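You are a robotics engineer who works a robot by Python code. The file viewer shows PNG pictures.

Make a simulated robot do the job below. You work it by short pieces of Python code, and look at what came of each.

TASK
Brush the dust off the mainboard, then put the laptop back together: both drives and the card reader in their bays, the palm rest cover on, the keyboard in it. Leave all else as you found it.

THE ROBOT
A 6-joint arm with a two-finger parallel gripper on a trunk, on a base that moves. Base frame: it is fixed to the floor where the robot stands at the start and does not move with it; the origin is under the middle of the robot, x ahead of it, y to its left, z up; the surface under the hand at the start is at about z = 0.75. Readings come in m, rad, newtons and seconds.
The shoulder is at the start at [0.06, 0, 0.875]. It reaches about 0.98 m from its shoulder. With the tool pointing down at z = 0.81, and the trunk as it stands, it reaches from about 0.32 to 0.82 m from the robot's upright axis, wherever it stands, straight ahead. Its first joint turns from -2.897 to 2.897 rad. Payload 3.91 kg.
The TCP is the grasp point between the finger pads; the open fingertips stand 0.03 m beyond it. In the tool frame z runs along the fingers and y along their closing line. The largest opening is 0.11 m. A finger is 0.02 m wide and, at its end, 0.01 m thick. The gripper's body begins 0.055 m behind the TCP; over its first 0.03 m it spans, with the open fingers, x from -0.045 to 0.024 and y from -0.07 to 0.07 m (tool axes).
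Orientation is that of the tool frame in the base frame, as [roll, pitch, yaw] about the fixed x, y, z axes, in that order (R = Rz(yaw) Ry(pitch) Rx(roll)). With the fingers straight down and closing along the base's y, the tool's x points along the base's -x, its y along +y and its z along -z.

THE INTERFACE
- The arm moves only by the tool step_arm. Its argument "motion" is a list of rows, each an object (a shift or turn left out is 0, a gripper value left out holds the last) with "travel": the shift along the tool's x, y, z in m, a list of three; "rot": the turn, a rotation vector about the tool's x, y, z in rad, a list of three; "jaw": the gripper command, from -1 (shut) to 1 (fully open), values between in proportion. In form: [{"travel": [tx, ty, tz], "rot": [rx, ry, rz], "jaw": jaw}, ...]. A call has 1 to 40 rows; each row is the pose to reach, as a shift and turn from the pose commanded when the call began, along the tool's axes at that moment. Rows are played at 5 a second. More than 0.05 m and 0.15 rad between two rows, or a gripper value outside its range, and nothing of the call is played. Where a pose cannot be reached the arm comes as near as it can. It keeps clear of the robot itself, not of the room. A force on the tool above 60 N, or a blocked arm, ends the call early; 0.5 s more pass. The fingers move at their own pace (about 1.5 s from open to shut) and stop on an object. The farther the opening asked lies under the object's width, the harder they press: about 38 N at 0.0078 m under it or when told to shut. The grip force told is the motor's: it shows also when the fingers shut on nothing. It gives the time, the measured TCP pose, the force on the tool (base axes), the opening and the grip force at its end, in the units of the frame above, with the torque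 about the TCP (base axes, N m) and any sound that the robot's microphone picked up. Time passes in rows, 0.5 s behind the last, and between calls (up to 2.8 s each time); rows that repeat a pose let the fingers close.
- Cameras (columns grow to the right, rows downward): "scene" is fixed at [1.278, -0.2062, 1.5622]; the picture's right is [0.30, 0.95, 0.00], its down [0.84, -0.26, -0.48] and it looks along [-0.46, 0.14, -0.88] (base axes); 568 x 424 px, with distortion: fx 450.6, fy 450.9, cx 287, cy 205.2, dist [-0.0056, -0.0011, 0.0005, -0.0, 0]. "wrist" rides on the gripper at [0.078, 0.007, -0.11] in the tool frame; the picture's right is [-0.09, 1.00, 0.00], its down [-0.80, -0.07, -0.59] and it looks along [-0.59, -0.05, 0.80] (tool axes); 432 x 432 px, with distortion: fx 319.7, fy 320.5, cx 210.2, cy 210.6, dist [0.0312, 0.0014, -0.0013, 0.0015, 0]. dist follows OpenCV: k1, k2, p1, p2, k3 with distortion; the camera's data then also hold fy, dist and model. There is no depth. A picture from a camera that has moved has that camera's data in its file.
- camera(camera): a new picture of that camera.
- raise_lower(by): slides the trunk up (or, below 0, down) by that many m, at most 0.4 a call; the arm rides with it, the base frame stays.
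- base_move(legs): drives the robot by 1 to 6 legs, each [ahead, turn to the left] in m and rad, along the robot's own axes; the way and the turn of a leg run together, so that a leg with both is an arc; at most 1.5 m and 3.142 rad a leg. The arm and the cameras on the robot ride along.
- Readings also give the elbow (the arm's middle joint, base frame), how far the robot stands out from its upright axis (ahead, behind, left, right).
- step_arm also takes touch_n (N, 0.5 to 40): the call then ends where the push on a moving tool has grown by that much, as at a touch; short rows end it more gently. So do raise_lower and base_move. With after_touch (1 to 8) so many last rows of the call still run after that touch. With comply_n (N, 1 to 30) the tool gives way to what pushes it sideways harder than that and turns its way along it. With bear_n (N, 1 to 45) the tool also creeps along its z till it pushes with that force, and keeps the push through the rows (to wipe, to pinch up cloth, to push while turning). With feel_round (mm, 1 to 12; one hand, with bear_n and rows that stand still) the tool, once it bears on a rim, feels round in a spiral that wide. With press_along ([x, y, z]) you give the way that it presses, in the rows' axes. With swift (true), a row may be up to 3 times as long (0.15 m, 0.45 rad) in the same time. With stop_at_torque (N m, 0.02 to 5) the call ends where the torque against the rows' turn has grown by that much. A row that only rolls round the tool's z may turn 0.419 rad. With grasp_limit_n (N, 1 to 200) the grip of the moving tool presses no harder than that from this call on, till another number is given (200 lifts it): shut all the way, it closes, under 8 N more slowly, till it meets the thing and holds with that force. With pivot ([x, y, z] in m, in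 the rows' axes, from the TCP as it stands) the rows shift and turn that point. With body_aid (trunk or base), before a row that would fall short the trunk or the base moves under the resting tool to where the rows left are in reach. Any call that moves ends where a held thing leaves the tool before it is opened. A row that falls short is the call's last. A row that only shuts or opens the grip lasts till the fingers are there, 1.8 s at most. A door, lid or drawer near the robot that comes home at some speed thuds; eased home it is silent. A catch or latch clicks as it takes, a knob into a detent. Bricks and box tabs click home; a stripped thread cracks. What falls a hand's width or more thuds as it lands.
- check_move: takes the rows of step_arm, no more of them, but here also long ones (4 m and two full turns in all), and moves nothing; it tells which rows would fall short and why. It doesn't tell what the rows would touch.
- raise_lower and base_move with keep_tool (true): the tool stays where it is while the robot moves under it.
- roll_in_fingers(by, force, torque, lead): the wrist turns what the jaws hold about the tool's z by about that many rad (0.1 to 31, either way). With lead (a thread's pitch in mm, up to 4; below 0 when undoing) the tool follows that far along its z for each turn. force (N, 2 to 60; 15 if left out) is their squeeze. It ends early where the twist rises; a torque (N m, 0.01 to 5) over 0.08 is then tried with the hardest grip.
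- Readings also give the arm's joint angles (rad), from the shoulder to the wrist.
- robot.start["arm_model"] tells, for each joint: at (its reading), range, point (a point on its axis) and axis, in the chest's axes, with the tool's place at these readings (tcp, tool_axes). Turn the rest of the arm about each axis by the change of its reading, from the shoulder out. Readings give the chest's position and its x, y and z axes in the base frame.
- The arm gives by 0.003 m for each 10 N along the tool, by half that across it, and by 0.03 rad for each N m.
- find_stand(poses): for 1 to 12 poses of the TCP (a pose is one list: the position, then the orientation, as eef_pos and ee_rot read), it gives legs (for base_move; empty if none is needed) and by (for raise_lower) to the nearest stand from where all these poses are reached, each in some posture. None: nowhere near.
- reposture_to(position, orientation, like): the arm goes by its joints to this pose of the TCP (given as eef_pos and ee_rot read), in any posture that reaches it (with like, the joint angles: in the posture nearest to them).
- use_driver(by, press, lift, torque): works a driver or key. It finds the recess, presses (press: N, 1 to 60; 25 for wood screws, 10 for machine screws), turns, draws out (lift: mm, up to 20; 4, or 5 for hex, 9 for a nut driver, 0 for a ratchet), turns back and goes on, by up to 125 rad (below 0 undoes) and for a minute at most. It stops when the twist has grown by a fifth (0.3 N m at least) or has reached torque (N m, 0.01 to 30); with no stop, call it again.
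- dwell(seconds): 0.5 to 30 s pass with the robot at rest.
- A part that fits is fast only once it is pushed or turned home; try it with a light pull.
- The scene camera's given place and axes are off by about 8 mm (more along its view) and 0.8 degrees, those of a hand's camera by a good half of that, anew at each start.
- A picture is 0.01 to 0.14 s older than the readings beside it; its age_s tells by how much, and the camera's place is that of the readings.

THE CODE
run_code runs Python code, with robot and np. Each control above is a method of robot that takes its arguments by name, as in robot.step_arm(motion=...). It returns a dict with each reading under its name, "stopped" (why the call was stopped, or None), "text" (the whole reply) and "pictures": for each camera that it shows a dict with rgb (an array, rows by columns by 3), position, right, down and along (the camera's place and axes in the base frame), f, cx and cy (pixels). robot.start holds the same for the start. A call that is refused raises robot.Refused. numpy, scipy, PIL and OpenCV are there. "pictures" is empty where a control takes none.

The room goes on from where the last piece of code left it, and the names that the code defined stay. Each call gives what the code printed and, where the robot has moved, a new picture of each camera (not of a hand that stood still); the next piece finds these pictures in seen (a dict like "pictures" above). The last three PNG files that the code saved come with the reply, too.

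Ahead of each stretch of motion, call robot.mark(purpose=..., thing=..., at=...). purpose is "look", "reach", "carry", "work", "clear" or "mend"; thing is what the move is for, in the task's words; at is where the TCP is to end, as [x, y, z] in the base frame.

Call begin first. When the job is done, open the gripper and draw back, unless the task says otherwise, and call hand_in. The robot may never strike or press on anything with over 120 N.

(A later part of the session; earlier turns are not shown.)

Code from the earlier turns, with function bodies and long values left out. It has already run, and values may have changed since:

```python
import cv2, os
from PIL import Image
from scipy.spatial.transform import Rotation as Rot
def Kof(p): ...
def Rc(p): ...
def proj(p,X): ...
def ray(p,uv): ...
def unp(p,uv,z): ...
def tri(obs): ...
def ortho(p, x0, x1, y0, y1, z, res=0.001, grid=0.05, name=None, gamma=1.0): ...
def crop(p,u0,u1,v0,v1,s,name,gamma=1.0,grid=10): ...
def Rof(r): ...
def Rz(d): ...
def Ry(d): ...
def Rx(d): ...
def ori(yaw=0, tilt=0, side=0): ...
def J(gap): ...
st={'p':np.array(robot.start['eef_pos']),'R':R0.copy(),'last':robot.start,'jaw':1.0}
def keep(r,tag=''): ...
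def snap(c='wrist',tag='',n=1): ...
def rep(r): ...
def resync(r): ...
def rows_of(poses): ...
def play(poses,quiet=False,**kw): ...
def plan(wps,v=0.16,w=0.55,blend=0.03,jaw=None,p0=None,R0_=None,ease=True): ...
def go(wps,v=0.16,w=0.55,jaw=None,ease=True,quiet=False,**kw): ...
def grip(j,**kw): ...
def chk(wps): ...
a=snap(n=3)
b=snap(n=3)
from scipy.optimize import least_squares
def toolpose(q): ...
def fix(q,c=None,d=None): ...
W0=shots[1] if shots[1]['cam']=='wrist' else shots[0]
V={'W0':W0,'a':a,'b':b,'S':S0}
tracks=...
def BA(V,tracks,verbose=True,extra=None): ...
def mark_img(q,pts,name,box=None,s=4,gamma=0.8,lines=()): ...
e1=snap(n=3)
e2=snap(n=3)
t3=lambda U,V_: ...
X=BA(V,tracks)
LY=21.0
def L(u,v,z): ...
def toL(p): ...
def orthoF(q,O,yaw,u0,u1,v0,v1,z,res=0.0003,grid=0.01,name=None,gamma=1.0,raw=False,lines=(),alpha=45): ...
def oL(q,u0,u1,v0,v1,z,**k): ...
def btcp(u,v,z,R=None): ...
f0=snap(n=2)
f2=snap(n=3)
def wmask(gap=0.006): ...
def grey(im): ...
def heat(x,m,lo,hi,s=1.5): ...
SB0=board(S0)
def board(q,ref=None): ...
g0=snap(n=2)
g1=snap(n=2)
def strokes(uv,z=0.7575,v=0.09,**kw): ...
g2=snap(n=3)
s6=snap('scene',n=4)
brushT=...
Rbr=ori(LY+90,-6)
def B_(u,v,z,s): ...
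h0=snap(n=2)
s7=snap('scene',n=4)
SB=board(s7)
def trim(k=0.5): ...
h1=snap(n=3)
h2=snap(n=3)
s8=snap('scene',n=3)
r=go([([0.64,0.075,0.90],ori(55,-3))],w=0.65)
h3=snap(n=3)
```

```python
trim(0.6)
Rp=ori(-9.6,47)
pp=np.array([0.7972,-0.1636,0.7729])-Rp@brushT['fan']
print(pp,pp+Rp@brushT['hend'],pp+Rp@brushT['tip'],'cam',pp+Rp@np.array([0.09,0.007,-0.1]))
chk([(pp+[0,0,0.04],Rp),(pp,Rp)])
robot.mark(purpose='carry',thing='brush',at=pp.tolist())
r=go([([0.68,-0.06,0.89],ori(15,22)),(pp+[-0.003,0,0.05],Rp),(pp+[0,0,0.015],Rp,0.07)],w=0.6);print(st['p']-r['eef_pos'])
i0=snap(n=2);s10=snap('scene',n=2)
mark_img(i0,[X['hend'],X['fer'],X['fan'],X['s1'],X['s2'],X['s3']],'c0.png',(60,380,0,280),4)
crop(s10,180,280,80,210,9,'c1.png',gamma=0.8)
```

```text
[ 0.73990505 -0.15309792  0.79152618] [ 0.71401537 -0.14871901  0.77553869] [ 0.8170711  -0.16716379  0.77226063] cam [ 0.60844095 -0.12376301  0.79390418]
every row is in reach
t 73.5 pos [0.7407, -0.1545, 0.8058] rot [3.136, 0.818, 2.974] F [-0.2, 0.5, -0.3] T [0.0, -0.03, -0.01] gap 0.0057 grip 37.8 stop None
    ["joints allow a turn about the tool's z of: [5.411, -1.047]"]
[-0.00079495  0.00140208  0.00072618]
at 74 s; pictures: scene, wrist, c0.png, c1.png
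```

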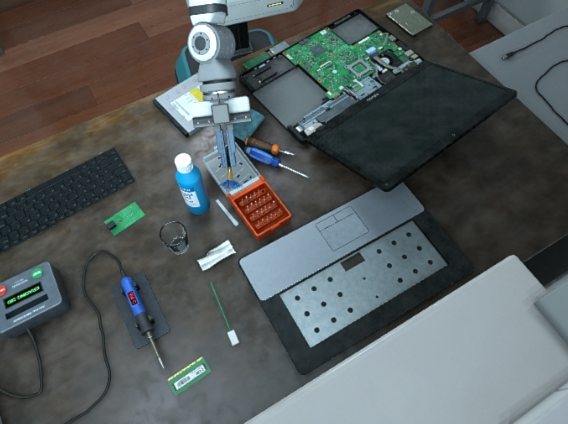

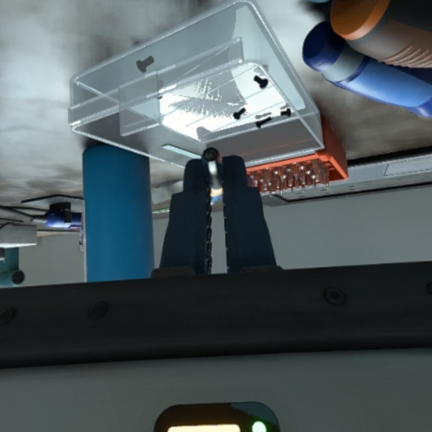

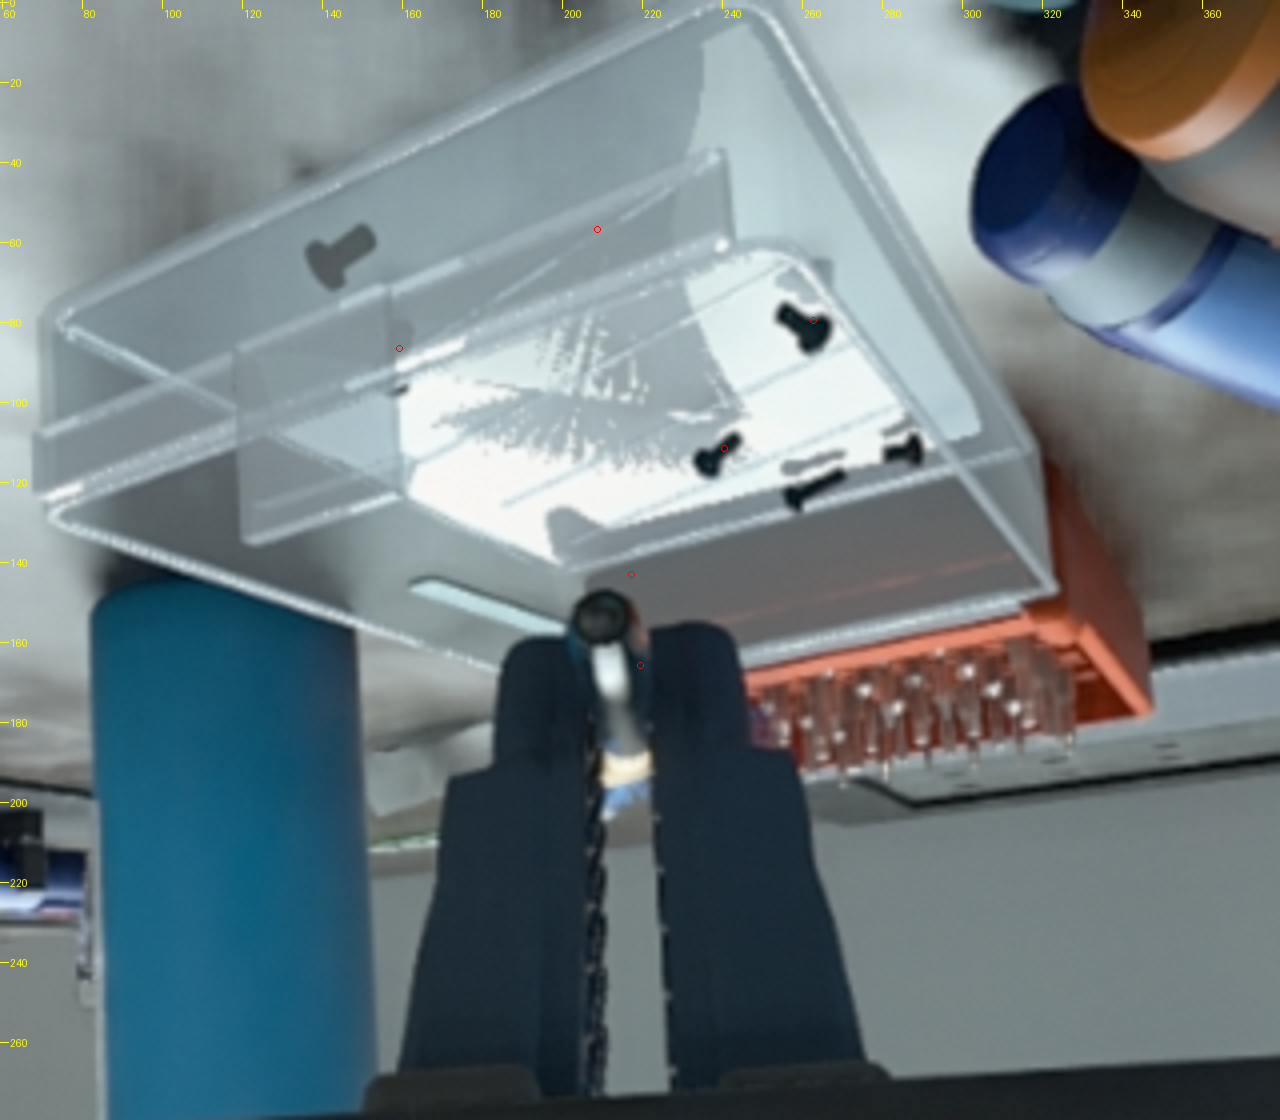

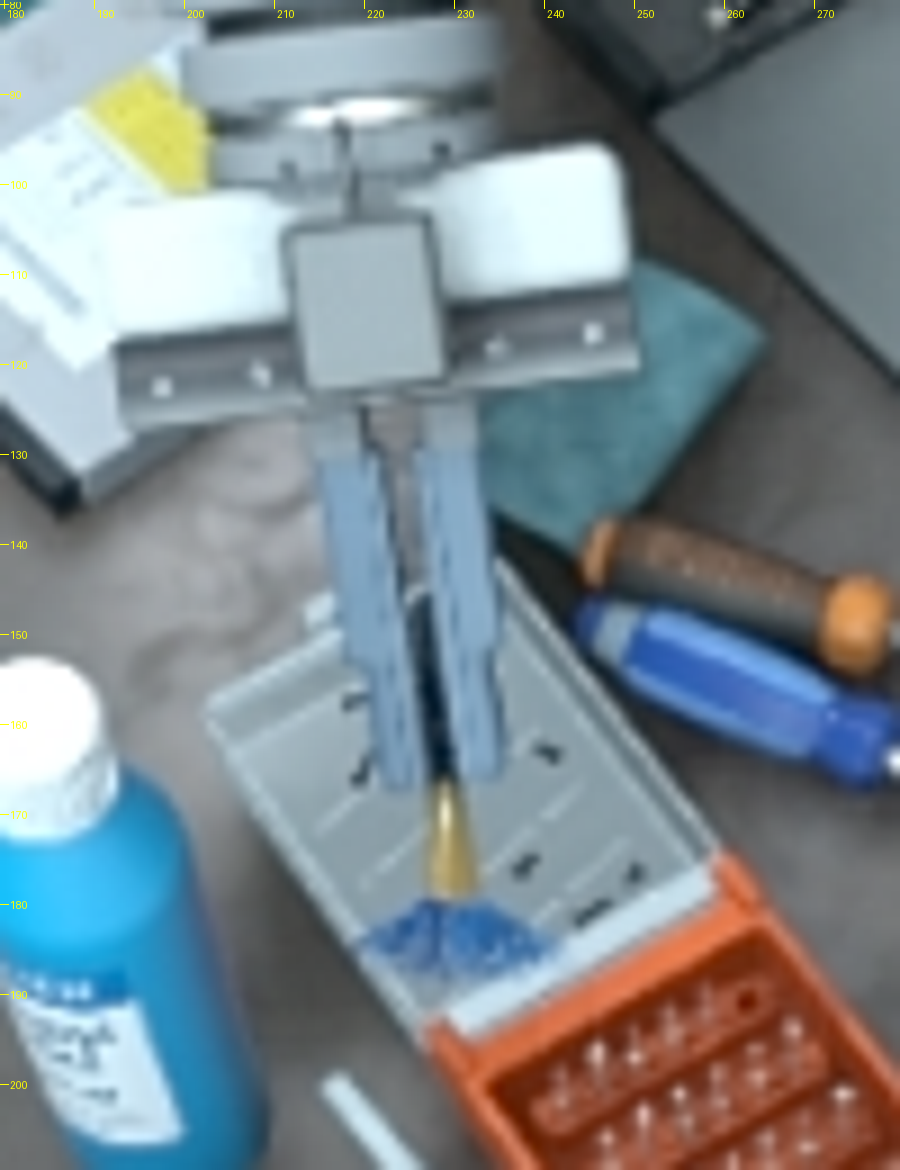

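```python
print(st['last']['joint angles'])
trim(0.5)
r=go([(pp+[0.001,0,-0.003],Rp)],v=0.03,touch_n=4)
robot.mark(purpose='clear',thing='brush',at=(pp+[-0.03,0.005,0.07]).tolist())
r=play([(st['p'],st['R'],J(0.018))])
r=go([(pp+[-0.01,0.002,0.04],Rp,0.1),([0.69,-0.12,0.87],ori(-5,25))],jaw=J(0.018));print(r['joint angles'])
i1=snap(n=2);s11=snap('scene',n=2)
mark_img(i1,[X['hend'],X['fer'],X['fan'],X['s1'],X['s2'],X['s3']],'c0.png',(60,380,0,280),3)
crop(s11,180,280,110,210,8,'c1.png',gamma=0.8)
```

```text
[0.241, 0.609, 0.0, 1.745, 2.039, 0.066, -2.089]
t 75.4 pos [0.7425, -0.1548, 0.792] rot [3.134, 0.832, 2.971] F [-0.4, 0.3, 1.5] T [-0.02, -0.1, 0.02] gap 0.0057 grip 38.1 stop stopped in row 5: the force on the tool changed by as much as was asked; the commanded pose now lies on the row's line, as far along as the tool got
    ["joints allow a turn about the tool's z of: [5.76, -0.524]", "stopped in row 5: the force on the tool changed by as much as was asked; the commanded pose now lies on the row's line, as far along as the tool got"]
t 76.0 pos [0.7409, -0.1538, 0.7904] rot [-3.141, 0.824, 2.978] F [0.1, 0.6, 0.2] T [-0.01, -0.03, 0.01] gap 0.0175 grip 0.1 stop None
    ['mean force: [0.64, -0.23, 1.05]', "joints allow a turn about the tool's z of: [5.76, -0.524]"]
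!! off by 0.06927770204041124
t 77.4 pos [0.73, -0.1486, 0.8212] rot [-3.135, 0.812, 2.973] F [0.0, 0.4, 0.6] T [0.0, -0.05, -0.03] gap 0.0175 grip 0.1 stop None
    ["out of reach, approached as far as the arm can: row 3 (row 3: the arm can't take that pose from this posture; short by 0.006 m and 0.017 rad)", "joints allow a turn about the tool's z of: [4.887, -1.92]"]
[0.23, 0.565, 0.0, 1.773, 1.765, 0.04, -1.808]
at 77 s; pictures: scene, wrist, c0.png, c1.png
```

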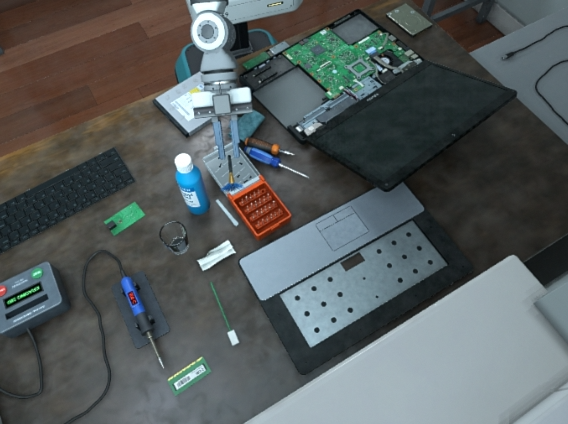

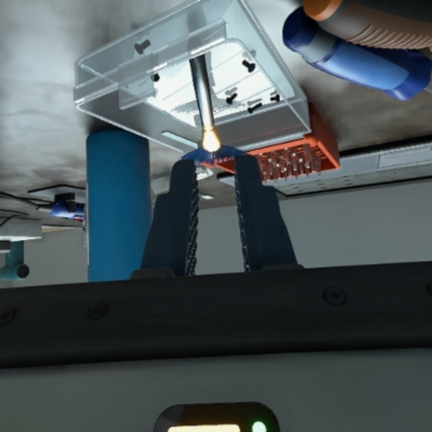

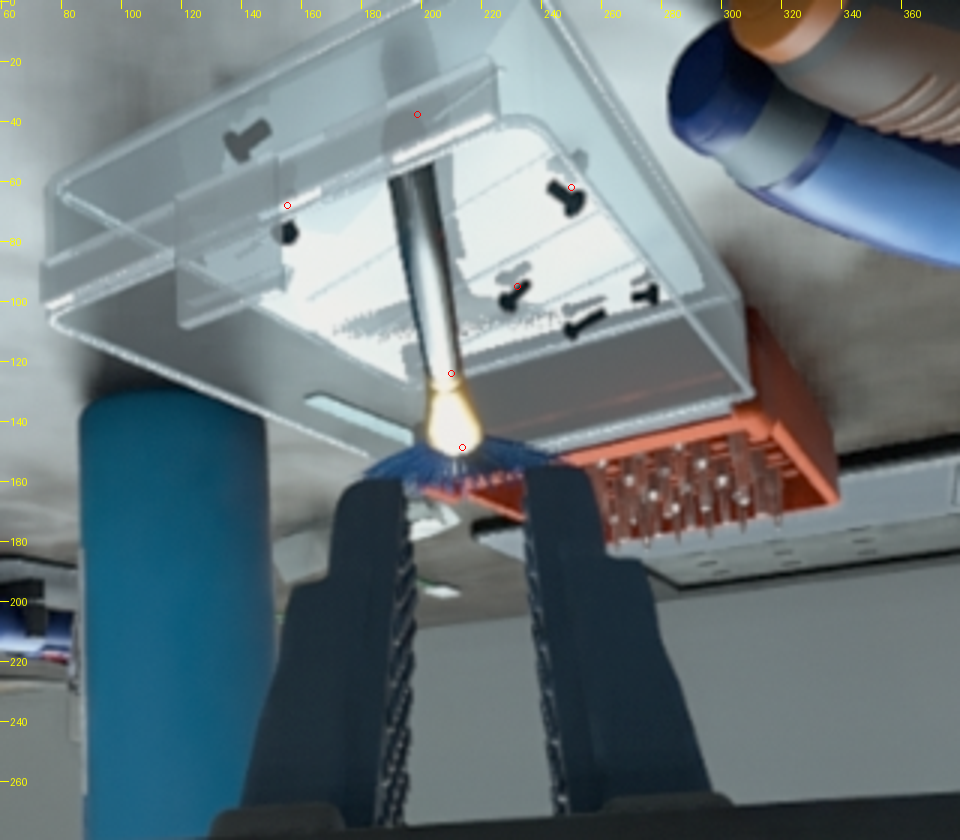

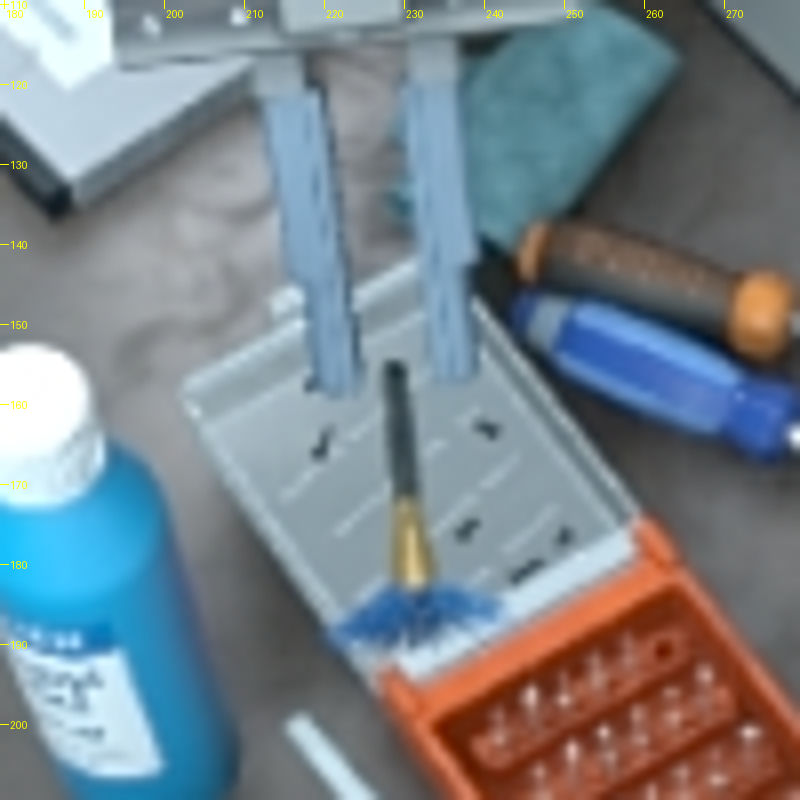

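```python
resync(st['last'])
AM=robot.start['arm_model'];JI=[0,1,3,4,5,6]
AX=np.array(AM['axis']);PT=np.array(AM['point']);AT=np.array(AM['at']);RG=np.array(AM['range'])
def fk(q,chest=None,pts=False):
    cp,cR=chest if chest is not None else (np.array(st['last']['chest position']),np.array(st['last']['chest axes']).T)
    R=np.eye(3);t=np.zeros(3);P=[]
    for i in JI:
        P.append(cp+cR@(R@PT[i]+t))
        Ri=Rot.from_rotvec(AX[i]/np.linalg.norm(AX[i])*(q[i]-AT[i])).as_matrix()
        t=t+R@(PT[i]-Ri@PT[i]);R=R@Ri
    p=cp+cR@(R@np.array(AM['tcp'])+t);Rt=cR@R@np.array(AM['tool_axes']).T
    return (p,Rt,P) if pts else (p,Rt)
def ik(p,R,q0,chest=None):
    def f(x):
        q=np.zeros(7);q[JI]=x;a_,b_=fk(q,chest)
        return np.r_[a_-p,0.2*Rot.from_matrix(b_@R.T).as_rotvec(),1e-4*(x-np.array(q0)[JI])]
    o=least_squares(f,np.clip(np.array(q0)[JI],RG[JI,0]+1e-4,RG[JI,1]-1e-4),bounds=(RG[JI,0],RG[JI,1]));q=np.zeros(7);q[JI]=o.x
    return q,np.linalg.norm(o.fun[:6])
def sim(poses,q=None,chest=None,every=3):
    q=np.array(st['last']['joint angles'] if q is None else q);mx=0;me=0;m6=9
    for i,x in enumerate(poses):
        q2,e=ik(x[0],x[1],q,chest);mx=max(mx,np.abs(q2-q).max());me=max(me,e);q=q2;m6=min(m6,abs(q[5]))
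        if every and(i%every==every-1 or i==len(poses)-1): print(i,np.round(q[JI],2),round(e,4))
    print('max step',round(mx,2),'max err',round(me,4),'min |q6|',round(m6,2));return q
print(fk(st['last']['joint angles'])[0],st['last']['eef_pos'],st['last']['chest position'])
def play(poses,quiet=False,**kw):
    r=None
    for i in range(0,len(poses),40):
        ch=poses[i:i+40]
        r=robot.step_arm(motion=rows_of(ch),**kw)
        st['last']=r
        if ch[-1][2] is not None: st['jaw']=ch[-1][2]
        if r['stopped'] or 'out of reach' in r['text'] or any(k in kw for k in('bear_n','comply_n')):
            resync(r)
            if r['stopped'] or 'out of reach' in r['text']: break
        else:
            st['p']=np.array(ch[-1][0],float);st['R']=ch[-1][1].copy()
            e=st['p']-r['eef_pos']
            if not quiet: print('resid mm',np.round(e*1000,1))
            if np.linalg.norm(r['wrist_force'])<3.5 and i+40>=len(poses): trim(0.4)
    if not quiet: rep(r)
    return r
def rep(r):
    print('t',r['t'],'pos',r['eef_pos'],'rot',r['ee_rot'],'F',r['wrist_force'],'T',r['ft_torque'],'gap',r['finger_gap'],'grip',r['grip_force'],'stop',(r['stopped'] or '')[:60])
    ex=[l[:200] for l in r['text'].split('\n') if not any(l.startswith(k) for k in ['t:','eef_pos','ee_rot','wrist_force','ft_torque','finger_gap','grip_force','joint angles','elbow','trunk travel','robot x','stands out','chest','at ','joints allow','stopped in'])]
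    if ex: print('   ',ex)
def patch(q,P,h=0.007,res=0.0002,yaw=LY):
    im=orthoF(q,P,yaw,-h,h+1e-9,-h,h+1e-9,P[2],res=res,raw=True).astype(np.float32);return im
def match(qref,uvref,q,P,h=0.006,srch=0.005):
    Pr=unp(fix(qref),uvref,P[2]);T=patch(qref,Pr,h);I=patch(q,Pr,h+srch)
    uv=proj(fix(q),Pr)
    if not(12<uv[0]<420 and 12<uv[1]<420) or cv2.erode(wmask(),np.ones((17,17)))[int(uv[1]),int(uv[0])]==0: return None
    m=cv2.matchTemplate(I,T,cv2.TM_CCOEFF_NORMED);_,mv,_,(x,y)=cv2.minMaxLoc(m)
    if mv<0.75 or min(x,y)<1 or max(x,y)>m.shape[0]-2: return None
    sp=lambda a_,b_,c_:0.5*(a_-c_)/(a_-2*b_+c_)
    dv=(x+sp(*m[y,x-1:x+2]))*0.0002-srch;du=(y+sp(*m[y-1:y+2,x]))*0.0002-srch
    return tuple(proj(fix(q),Pr+Rz(LY)@np.array([du,dv,0])))
V.update(f0=f0,f2=f2,g0=g0,g1=g1,g2=g2,h0=h0,h1=h1,h2=h2,h3=h3)
tracks['cpu3']={'e2':t3(820,631)};X['cpu3']=unp(fix(e2),t3(820,631),0.7655)
for n in['h1','h2','h3','h4','h5','h6','h7','h8','h9','h10','osq','ch1','ch2','ch3','circ','cpu1','cpu2','cpu3','post2','p1','p2','blue','wc3','cr1','crB','crA','wc2']:
    rk='e1' if 'e1' in tracks[n] else 'e2'
    for k in['f0','f2','g0','g1','g2','h0','h1','h2','h3']:
        uv=match(V[rk],tracks[n][rk],V[k],X[n],h=0.007 if n in('ch3','blue','circ') else 0.005)
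        if uv is not None: tracks[n][k]=uv
X=BA(V,tracks)
for n in tracks:
    if len(tracks[n])>3: print(n,np.round(toL(X[n])*1000,1),{k:float(np.round(np.abs(proj(fix(V[k]),X[n])-uv).max(),1)) for k,uv in tracks[n].items()})
for k in V: print(k,np.round(V[k].get('d',np.zeros(1))*1000,1))
```

```text
[ 0.73128667 -0.14830687  0.8215086 ] [0.73, -0.1486, 0.8212] [0.0004, 0.0005, 0.8745]
rms 0.49348218957409307 w [-0.0023 -0.0025  0.0023  0.0004  0.0001 -0.0008] s [ 0.0101  0.0023  0.0155  0.0042  0.0025 -0.0023] [-0.00059645 -0.00109321]
sd [0.0004 0.0006 0.0006 0.0026 0.002  0.0015 0.0032 0.0037 0.0026 0.0038
 0.0032 0.0022]
B [ 43.1 -55.2 761.4] {'S': 0.4, 'W0': 0.2, 'a': 0.0, 'e1': 0.0}
B2 [ 44.5 -70.3 760.2] {'S': 0.1, 'W0': 0.4, 'a': 0.3, 'e1': 0.4}
D [  76.2 -179.7  760.8] {'S': 0.6, 'W0': 0.2, 'a': 0.1, 'b': 0.2}
E [ 71.  -91.6 760.6] {'S': 0.4, 'W0': 0.1, 'a': 0.4, 'e1': 0.5}
s2 [ 206.4 -135.   753.6] {'S': 0.3, 'a': 0.4, 'b': 0.2, 'c': 0.2}
s3 [ 228.8 -157.6  753.1] {'S': 0.1, 'a': 0.2, 'b': 0.2, 'c': 0.1}
s4 [ 246.  -138.7  752.9] {'S': 0.1, 'a': 0.0, 'b': 0.1, 'c': 0.1}
fer [ 221.  -168.1  769. ] {'S': 0.1, 'a': 0.0, 'b': 0.1, 'c': 0.0}
p2 [ 55.6  29.3 763.1] {'S': 0.3, 'W0': 0.3, 'e1': 0.3, 'e2': 0.2, 'f0': 0.1}
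h1 [ 20.6 131.3 764.4] {'e1': 0.1, 'e2': 0.1, 'S': 0.2, 'g1': 0.1}
h2 [ 64.7 139.1 764.3] {'e1': 0.0, 'e2': 0.0, 'S': 0.0, 'f0': 0.1, 'f2': 0.1, 'h0': 0.0}
h3 [113.4 137.2 764.4] {'e1': 0.1, 'e2': 0.1, 'S': 0.3, 'f2': 0.1, 'h0': 0.1, 'h3': 0.0}
h4 [141.  137.5 764.1] {'e1': 0.1, 'e2': 0.4, 'S': 0.3, 'f2': 0.1, 'h0': 0.2, 'h3': 0.2}
h6 [102.7 214.1 763.8] {'e1': 0.2, 'S': 0.1, 'f0': 0.1, 'f2': 0.1, 'g2': 0.2, 'h1': 0.1, 'h3': 0.1}
h7 [ 20.2 266.9 764.4] {'e2': 0.2, 'S': 0.4, 'g0': 0.3, 'g1': 0.3, 'g2': 0.2}
h8 [111.  281.3 763.6] {'e2': 0.1, 'S': 0.1, 'f2': 0.1, 'g2': 0.2, 'h1': 0.0, 'h2': 0.1}
h9 [110.7 359.7 763.9] {'e2': 0.1, 'S': 0.4, 'h1': 0.2, 'h2': 0.1}
osq [ 40.6 214.9 763.8] {'e1': 0.1, 'e2': 0.1, 'g1': 0.1, 'g2': 0.0}
ch2 [ 82.2 223.3 764.4] {'e1': 0.1, 'e2': 0.3, 'f0': 0.1, 'f2': 0.1}
wc2 [185.5 130.1 766.5] {'e1': 0.1, 'e2': 0.1, 'S': 0.3, 'h3': 0.0}
post2 [ 19.5 115.  763. ] {'e1': 0.2, 'e2': 0.4, 'g0': 0.0, 'g1': 0.2}
blue [143.5 297.9 767. ] {'e2': 0.1, 'S': 0.4, 'f2': 0.2, 'h2': 0.1}
circ [141.  184.7 764.2] {'e1': 0.1, 'S': 0.1, 'f0': 0.2, 'h3': 0.1}
cpu1 [147.1 215.5 765.8] {'e1': 0.0, 'S': 0.1, 'f0': 0.0, 'f2': 0.0, 'h1': 0.0, 'h3': 0.1}
cpu2 [190.7 215.1 765.8] {'e1': 0.1, 'S': 0.2, 'f0': 0.1, 'h1': 0.1, 'h3': 0.1}
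crA [-23.   34.8 753.9] {'e1': 0.2, 'W0': 0.1, 'S': 0.4, 'g0': 0.1}
crB [  6.8  33.7 754.8] {'e1': 0.1, 'W0': 0.1, 'g0': 0.1, 'g1': 0.1}
cpu3 [147.6 260.9 765.7] {'e2': 0.1, 'f0': 0.1, 'f2': 0.0, 'h1': 0.1, 'h3': 0.1}
W0 [-0.6 -0.5  0.2 -2.3  0.9  0.5]
a [ 0.4  0.4 -0.   1.3 -1.3 -0.5]
b [-0.5  0.3  0.3  0.8  0.6  0. ]
S [0.]
c [-0.3  0.6 -0.5  0.6  1.1  1.2]
e1 [-0.1 -0.   0.3 -0.   0.   1. ]
e2 [-0.1  0.  -0.3  0.7  0.4 -1.1]
f0 [-0.1  0.4  1.   0.8  0.3 -0.7]
f2 [ 0.5 -0.3 -0.4 -1.1 -1.4 -0.4]
g0 [-0.5  0.  -0.1  0.2  1.1  1. ]
g1 [ 1.4 -0.2 -0.1 -0.5 -2.6 -0.6]
g2 [ 0.4  0.2  0.2  0.3 -1.1  0.9]
h0 [ 0.7  0.1 -0.2  0.1 -1.9 -0.9]
h1 [-0.1 -0.5 -0.1 -1.2  0.3  0.9]
h2 [-0.2  0.   0.2  0.1  0.6 -0. ]
h3 [-0.4 -0.  -0.1 -0.3  1.1  0.2]
at 77 s; pictures: none, as the robot has not moved
```

```python
def multi(qs,u0,u1,v0,v1,z,res,name,gamma=0.65,cols=2,**k):
    ims=[np.array(oL(q,u0,u1,v0,v1,z,res=res,gamma=gamma,**k)) for q in qs]
    while len(ims)%cols: ims.append(ims[0]*0)
    Image.fromarray(np.vstack([np.hstack(ims[i:i+cols]) for i in range(0,len(ims),cols)])).save(name)
multi([e1,h0,f0,e2],0.05,0.22,-0.04,0.15,0.753,0.00024,'c0.png')
multi([W0,a,b,e1],0.02,0.24,-0.17,0.04,0.765,0.00028,'c1.png')
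```

```text
at 77 s; pictures: c0.png, c1.png
```

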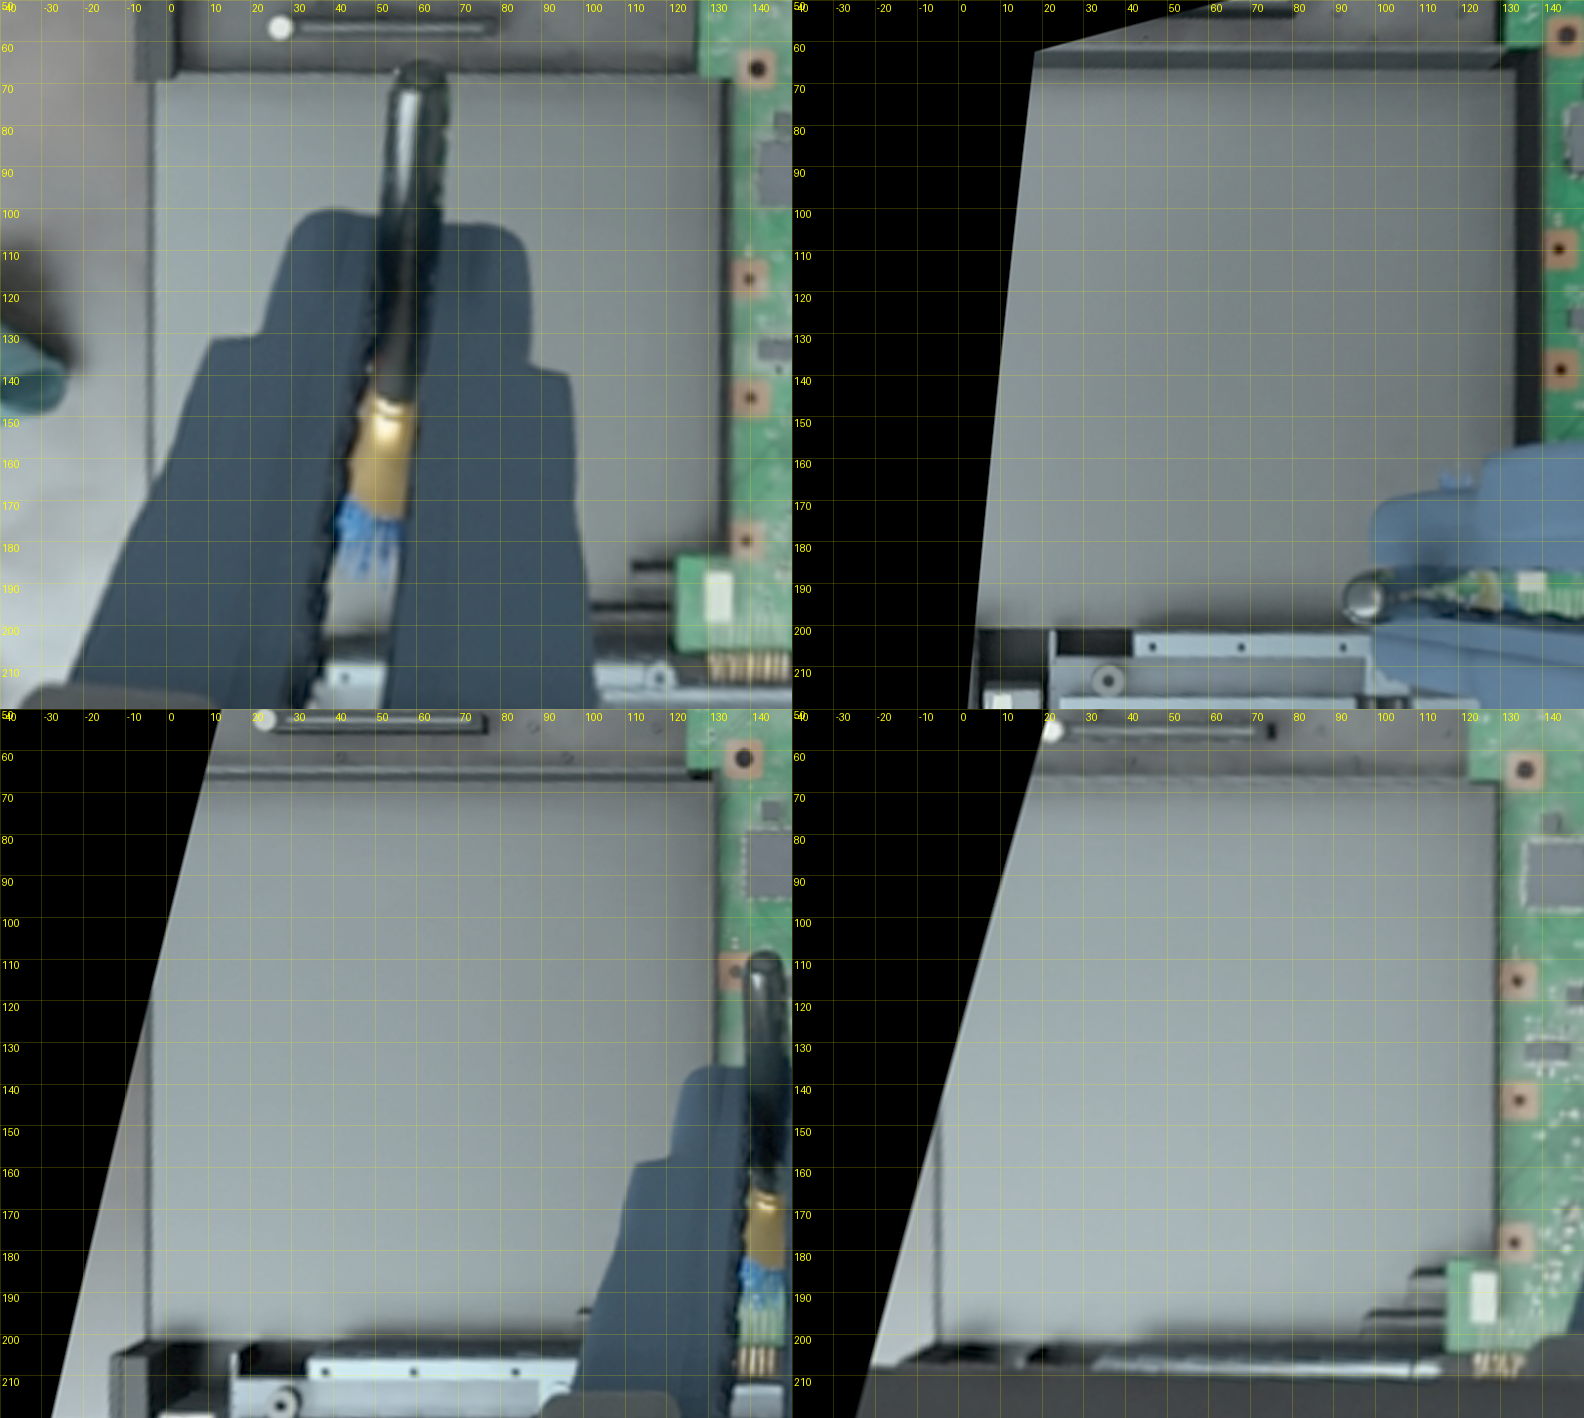

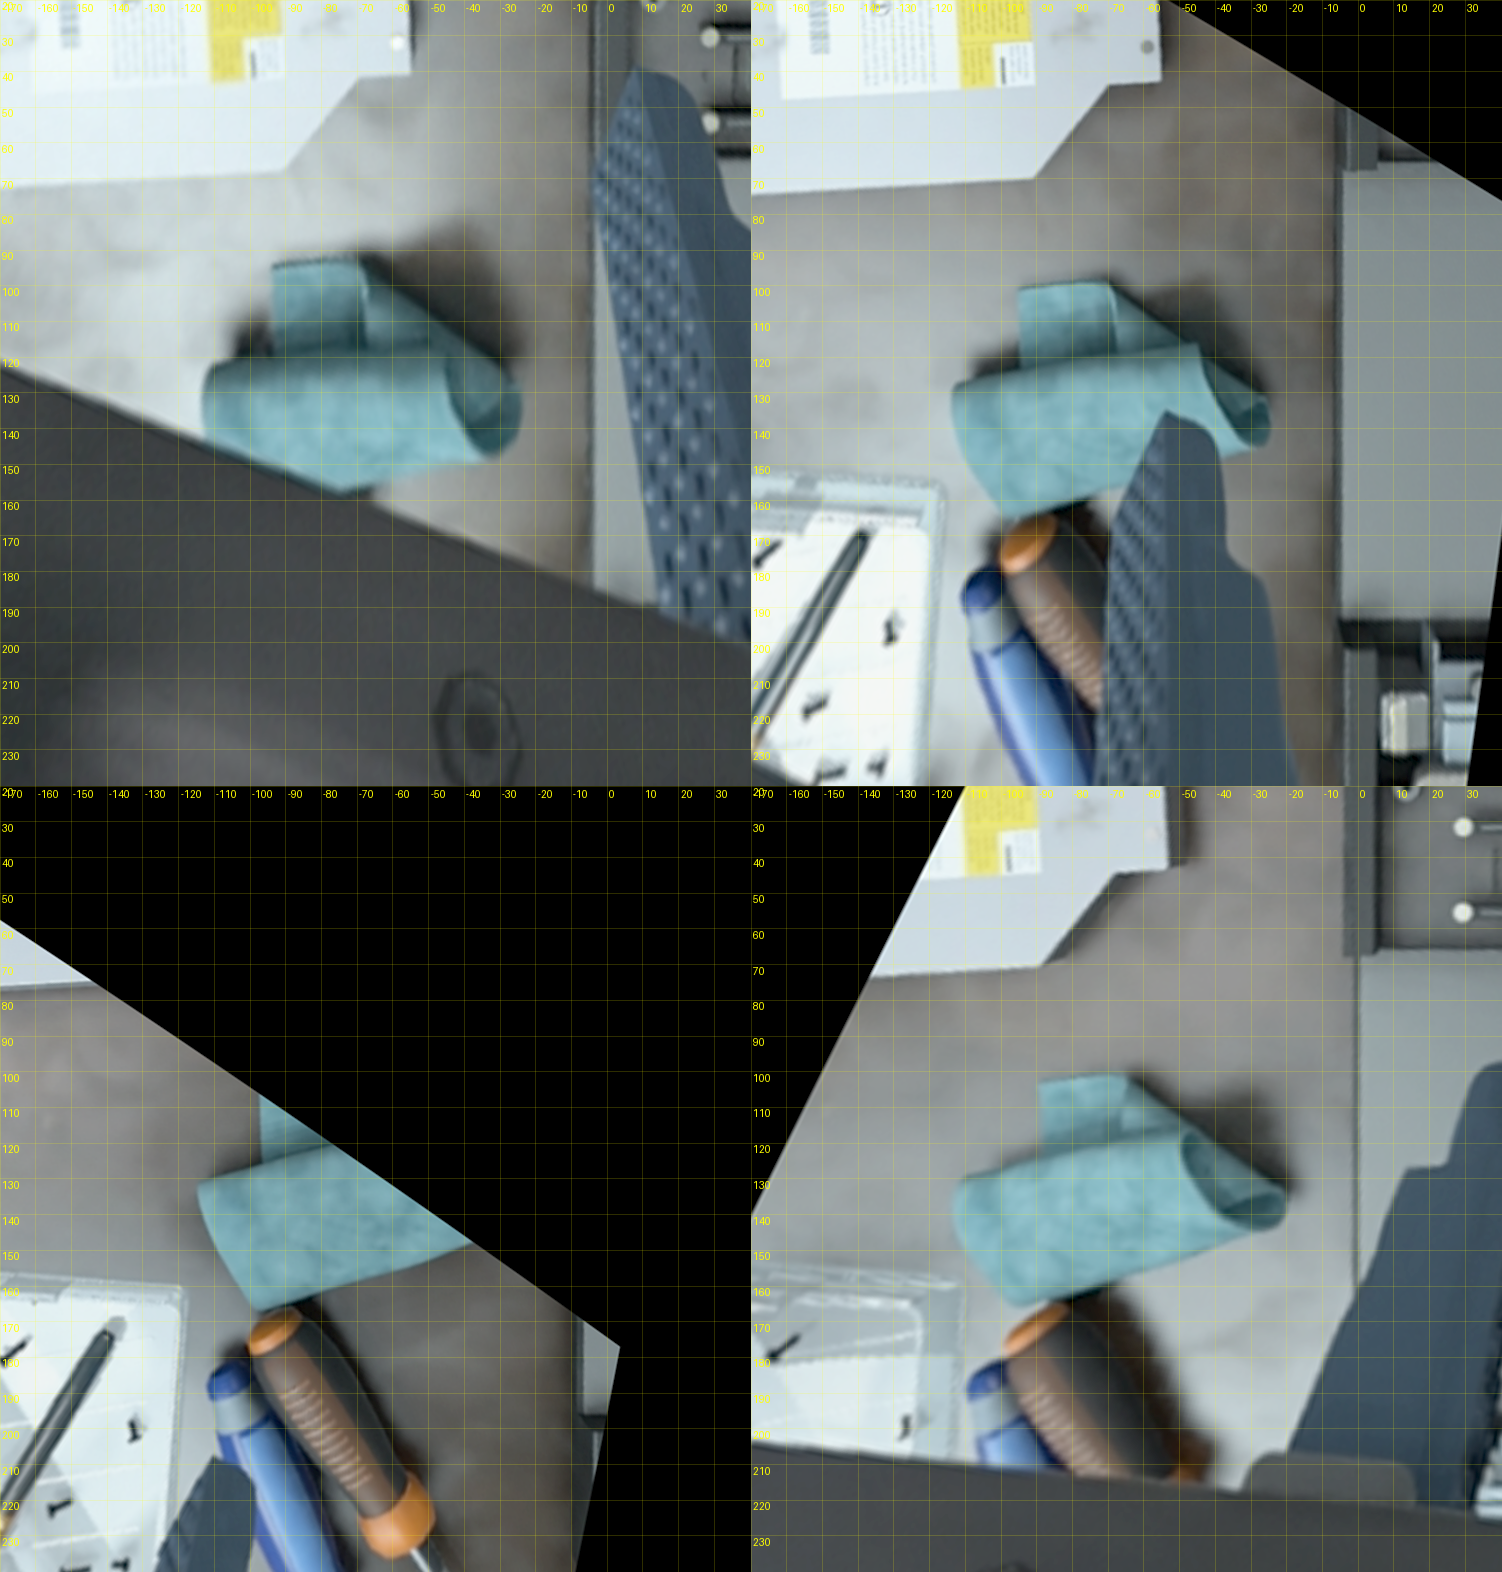

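```python
for n in['A','B','B2','C','D','E']: print(n,np.round(X[n],4))
dy=np.degrees(np.arctan2(*(X['B']-X['A'])[1::-1]));dy2=np.degrees(np.arctan2(*(X['A']-X['C'])[1::-1]))-90;dy3=np.degrees(np.arctan2(*(X['D']-X['C'])[1::-1]));print(dy,dy2,dy3,np.linalg.norm(X['A']-X['B']),np.linalg.norm(X['C']-X['D']))
DY=np.mean([dy,dy2,dy3]);Rd=ori(DY+90)
gd=(X['A']+X['B'])/2+Rz(DY)@np.array([0,-0.004,0]);gd[2]=0.7535+0.03
def wristpath(wps,q_end,n,jaw=None):
    """positions along waypoints, wrist joints blended straight to q_end"""
    q0=np.array(st['last']['joint angles']);P=np.array([st['p']]+list(wps));S=np.r_[0,np.cumsum(np.linalg.norm(np.diff(P,axis=0),axis=1))];out=[];q=q0.copy()
    p0,R0_=fk(q0);dR=st['R']@R0_.T
    for k in range(1,n+1):
        s_=k/n;s_=s_*s_*(3-2*s_)*0.6+0.4*s_
        p=np.array([np.interp(s_*S[-1],S,P[:,i]) for i in range(3)]);q[4:]=q0[4:]+(q_end[4:]-q0[4:])*s_
        def f(x):
            q[[0,1,3]]=x;return fk(q)[0]-p
        q[[0,1,3]]=least_squares(f,q[[0,1,3]]).x
        out.append((p,Rot.from_rotvec(Rot.from_matrix(dR).as_rotvec()*(1-s_)).as_matrix()@fk(q)[1],jaw))
    return out
pre=gd+[0,0,0.045]
qe,e=ik(pre,Rd,[0.3,0.3,0,1.9,0,1,-2.3]);print(qe,e,gd)
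ps=wristpath([[0.70,-0.14,0.865],[0.58,-0.135,0.87],pre],qe,20,jaw=1.0)
ps[-1]=(pre,Rd,1.0)
prev=(st['p'],st['R'])
for p,R,_ in ps:
    print(np.round(p,3),np.round(R[:,2],2),'tips',np.round(p+R@[0,0.06,0.03],3),np.round(p+R@[0,-0.06,0.03],3),'cam z',round((p+R@[0.09,0,-0.1])[2],3),round(np.linalg.norm(Rot.from_matrix(prev[1].T@R).as_rotvec()),3));prev=(p,R)
print(robot.check_move(motion=rows_of(ps))['text'])
```

```text
A [ 0.4645 -0.159   0.761 ]
B [ 0.56   -0.1161  0.7614]
B2 [ 0.5667 -0.1297  0.7602]
C [ 0.5164 -0.2742  0.7609]
D [ 0.6356 -0.2205  0.7608]
E [ 0.5991 -0.1401  0.7606]
24.18220355060332 24.249763868580374 24.260071316918953 0.10472730566154577 0.1307488649871627
[ 3.02990202e-01  3.32055145e-01  0.00000000e+00  1.93056326e+00
  3.87394170e-05  8.78886186e-01 -2.29654638e+00] 8.9809496992719e-09 [ 0.51389012 -0.14123125  0.7835    ]
[ 0.727 -0.148  0.826] [ 0.72 -0.11 -0.69] tips [ 0.756 -0.092  0.804] [ 0.741 -0.211  0.807] cam z 0.829 0.053
[ 0.722 -0.146  0.833] [ 0.73 -0.09 -0.68] tips [ 0.748 -0.089  0.808] [ 0.74  -0.209  0.816] cam z 0.835 0.071
[ 0.716 -0.145  0.841] [ 0.73 -0.07 -0.68] tips [ 0.738 -0.087  0.814] [ 0.739 -0.206  0.827] cam z 0.843 0.087
[ 0.71  -0.143  0.85 ] [ 0.74 -0.04 -0.68] tips [ 0.726 -0.085  0.821] [ 0.738 -0.203  0.84 ] cam z 0.853 0.101
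[ 0.703 -0.141  0.861] [ 0.74 -0.01 -0.67] tips [ 0.713 -0.083  0.828] [ 0.736 -0.198  0.854] cam z 0.865 0.113
[ 0.691 -0.14   0.865] [ 0.73  0.03 -0.69] tips [ 0.695 -0.084  0.829] [ 0.73  -0.194  0.861] cam z 0.873 0.12
[ 0.676 -0.139  0.866] [ 0.7   0.06 -0.71] tips [ 0.673 -0.085  0.826] [ 0.721 -0.189  0.864] cam z 0.88 0.126
[ 0.66  -0.138  0.867] [ 0.67  0.09 -0.73] tips [ 0.651 -0.088  0.823] [ 0.71  -0.183  0.866] cam z 0.888 0.133
[ 0.644 -0.138  0.867] [ 0.64  0.12 -0.76] tips [ 0.627 -0.092  0.821] [ 0.699 -0.176  0.868] cam z 0.897 0.138
[ 0.628 -0.137  0.868] [ 0.59  0.14 -0.79] tips [ 0.604 -0.097  0.82 ] [ 0.687 -0.169  0.869] cam z 0.906 0.142
[ 0.611 -0.136  0.869] [ 0.54  0.16 -0.83] tips [ 0.581 -0.103  0.819] [ 0.674 -0.161  0.869] cam z 0.917 0.144
[ 0.595 -0.136  0.869] [ 0.49  0.16 -0.86] tips [ 0.56  -0.109  0.819] [ 0.66  -0.152  0.868] cam z 0.927 0.145
[ 0.58  -0.135  0.87 ] [ 0.43  0.16 -0.89] tips [ 0.539 -0.117  0.82 ] [ 0.646 -0.144  0.866] cam z 0.937 0.143
[ 0.567 -0.136  0.862] [ 0.35  0.15 -0.92] tips [ 0.522 -0.126  0.814] [ 0.634 -0.138  0.855] cam z 0.939 0.142
[ 0.555 -0.137  0.854] [ 0.28  0.13 -0.95] tips [ 0.506 -0.134  0.809] [ 0.621 -0.133  0.843] cam z 0.939 0.136
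[ 0.544 -0.138  0.848] [ 0.21  0.11 -0.97] tips [ 0.492 -0.143  0.805] [ 0.609 -0.128  0.832] cam z 0.938 0.128
[ 0.534 -0.139  0.841] [ 0.14  0.08 -0.99] tips [ 0.481 -0.15   0.802] [ 0.596 -0.124  0.821] cam z 0.936 0.117
[ 0.526 -0.14   0.836] [ 0.08  0.05 -1.  ] tips [ 0.472 -0.157  0.801] [ 0.585 -0.121  0.812] cam z 0.934 0.103
[ 0.519 -0.141  0.832] [ 0.04  0.02 -1.  ] tips [ 0.464 -0.162  0.799] [ 0.576 -0.118  0.804] cam z 0.931 0.086
[ 0.514 -0.141  0.828] [ 0.  0. -1.] tips [ 0.459 -0.166  0.798] [ 0.569 -0.117  0.798] cam z 0.928 0.065
every row is in reach
at 77 s; pictures: scene, wrist
```

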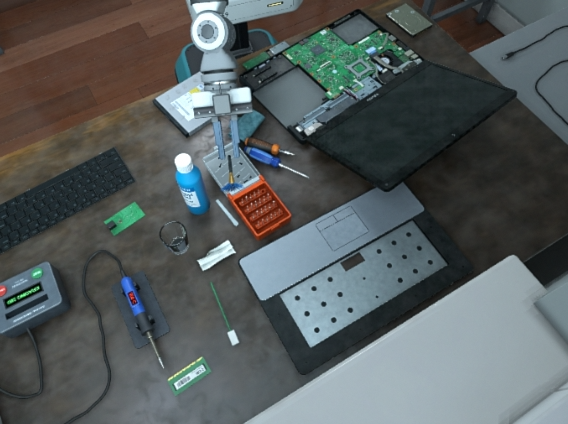

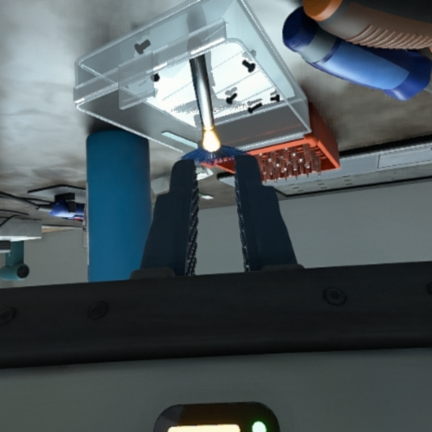

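```python
robot.mark(purpose='reach',thing='optical drive',at=gd.tolist())
ps=[(p,R,(J(0.018) if i<4 else 1.0)) for i,(p,R,_) in enumerate(ps)]+[(gd+[0,0,0.032],Rd,1.0),(gd+[0,0,0.022],Rd,1.0),(gd+[0,0,0.018],Rd,1.0)]
r=play(ps);print(r['joint angles'])
j0=snap(n=3)
def tips(q,gap=None):
    tp,tR=toolpose(q);gap=q['gap'] if gap is None else gap
    return [[tp+tR@np.array([x,sg*(gap/2+y),0.029]) for x,y in[(.0095,0),(-.0095,0),(-.0095,.01),(.0095,.01),(.0095,0)]] for sg in(-1,1)]
def down(Ls,z): return [[np.array([p[0],p[1],z]) for p in l] for l in Ls]
mark_img(j0,[X[n] for n in['A','B','B2','E','Y1','Y2','o']],'c0.png',(0,432,0,290),4,lines=tips(j0)+down(tips(j0),0.761))
```

```text
resid mm [-1.1  0.4  0. ]
t 82.3 pos [0.515, -0.1416, 0.8015] rot [3.14, -0.002, -1.149] F [0.1, -0.3, 0.3] T [0.04, -0.02, 0.01] gap 0.1098 grip 0.0 stop 
[0.302, 0.374, 0.0, 1.957, -0.002, 0.812, -2.293]
at 82 s; pictures: scene, wrist, c0.png
```

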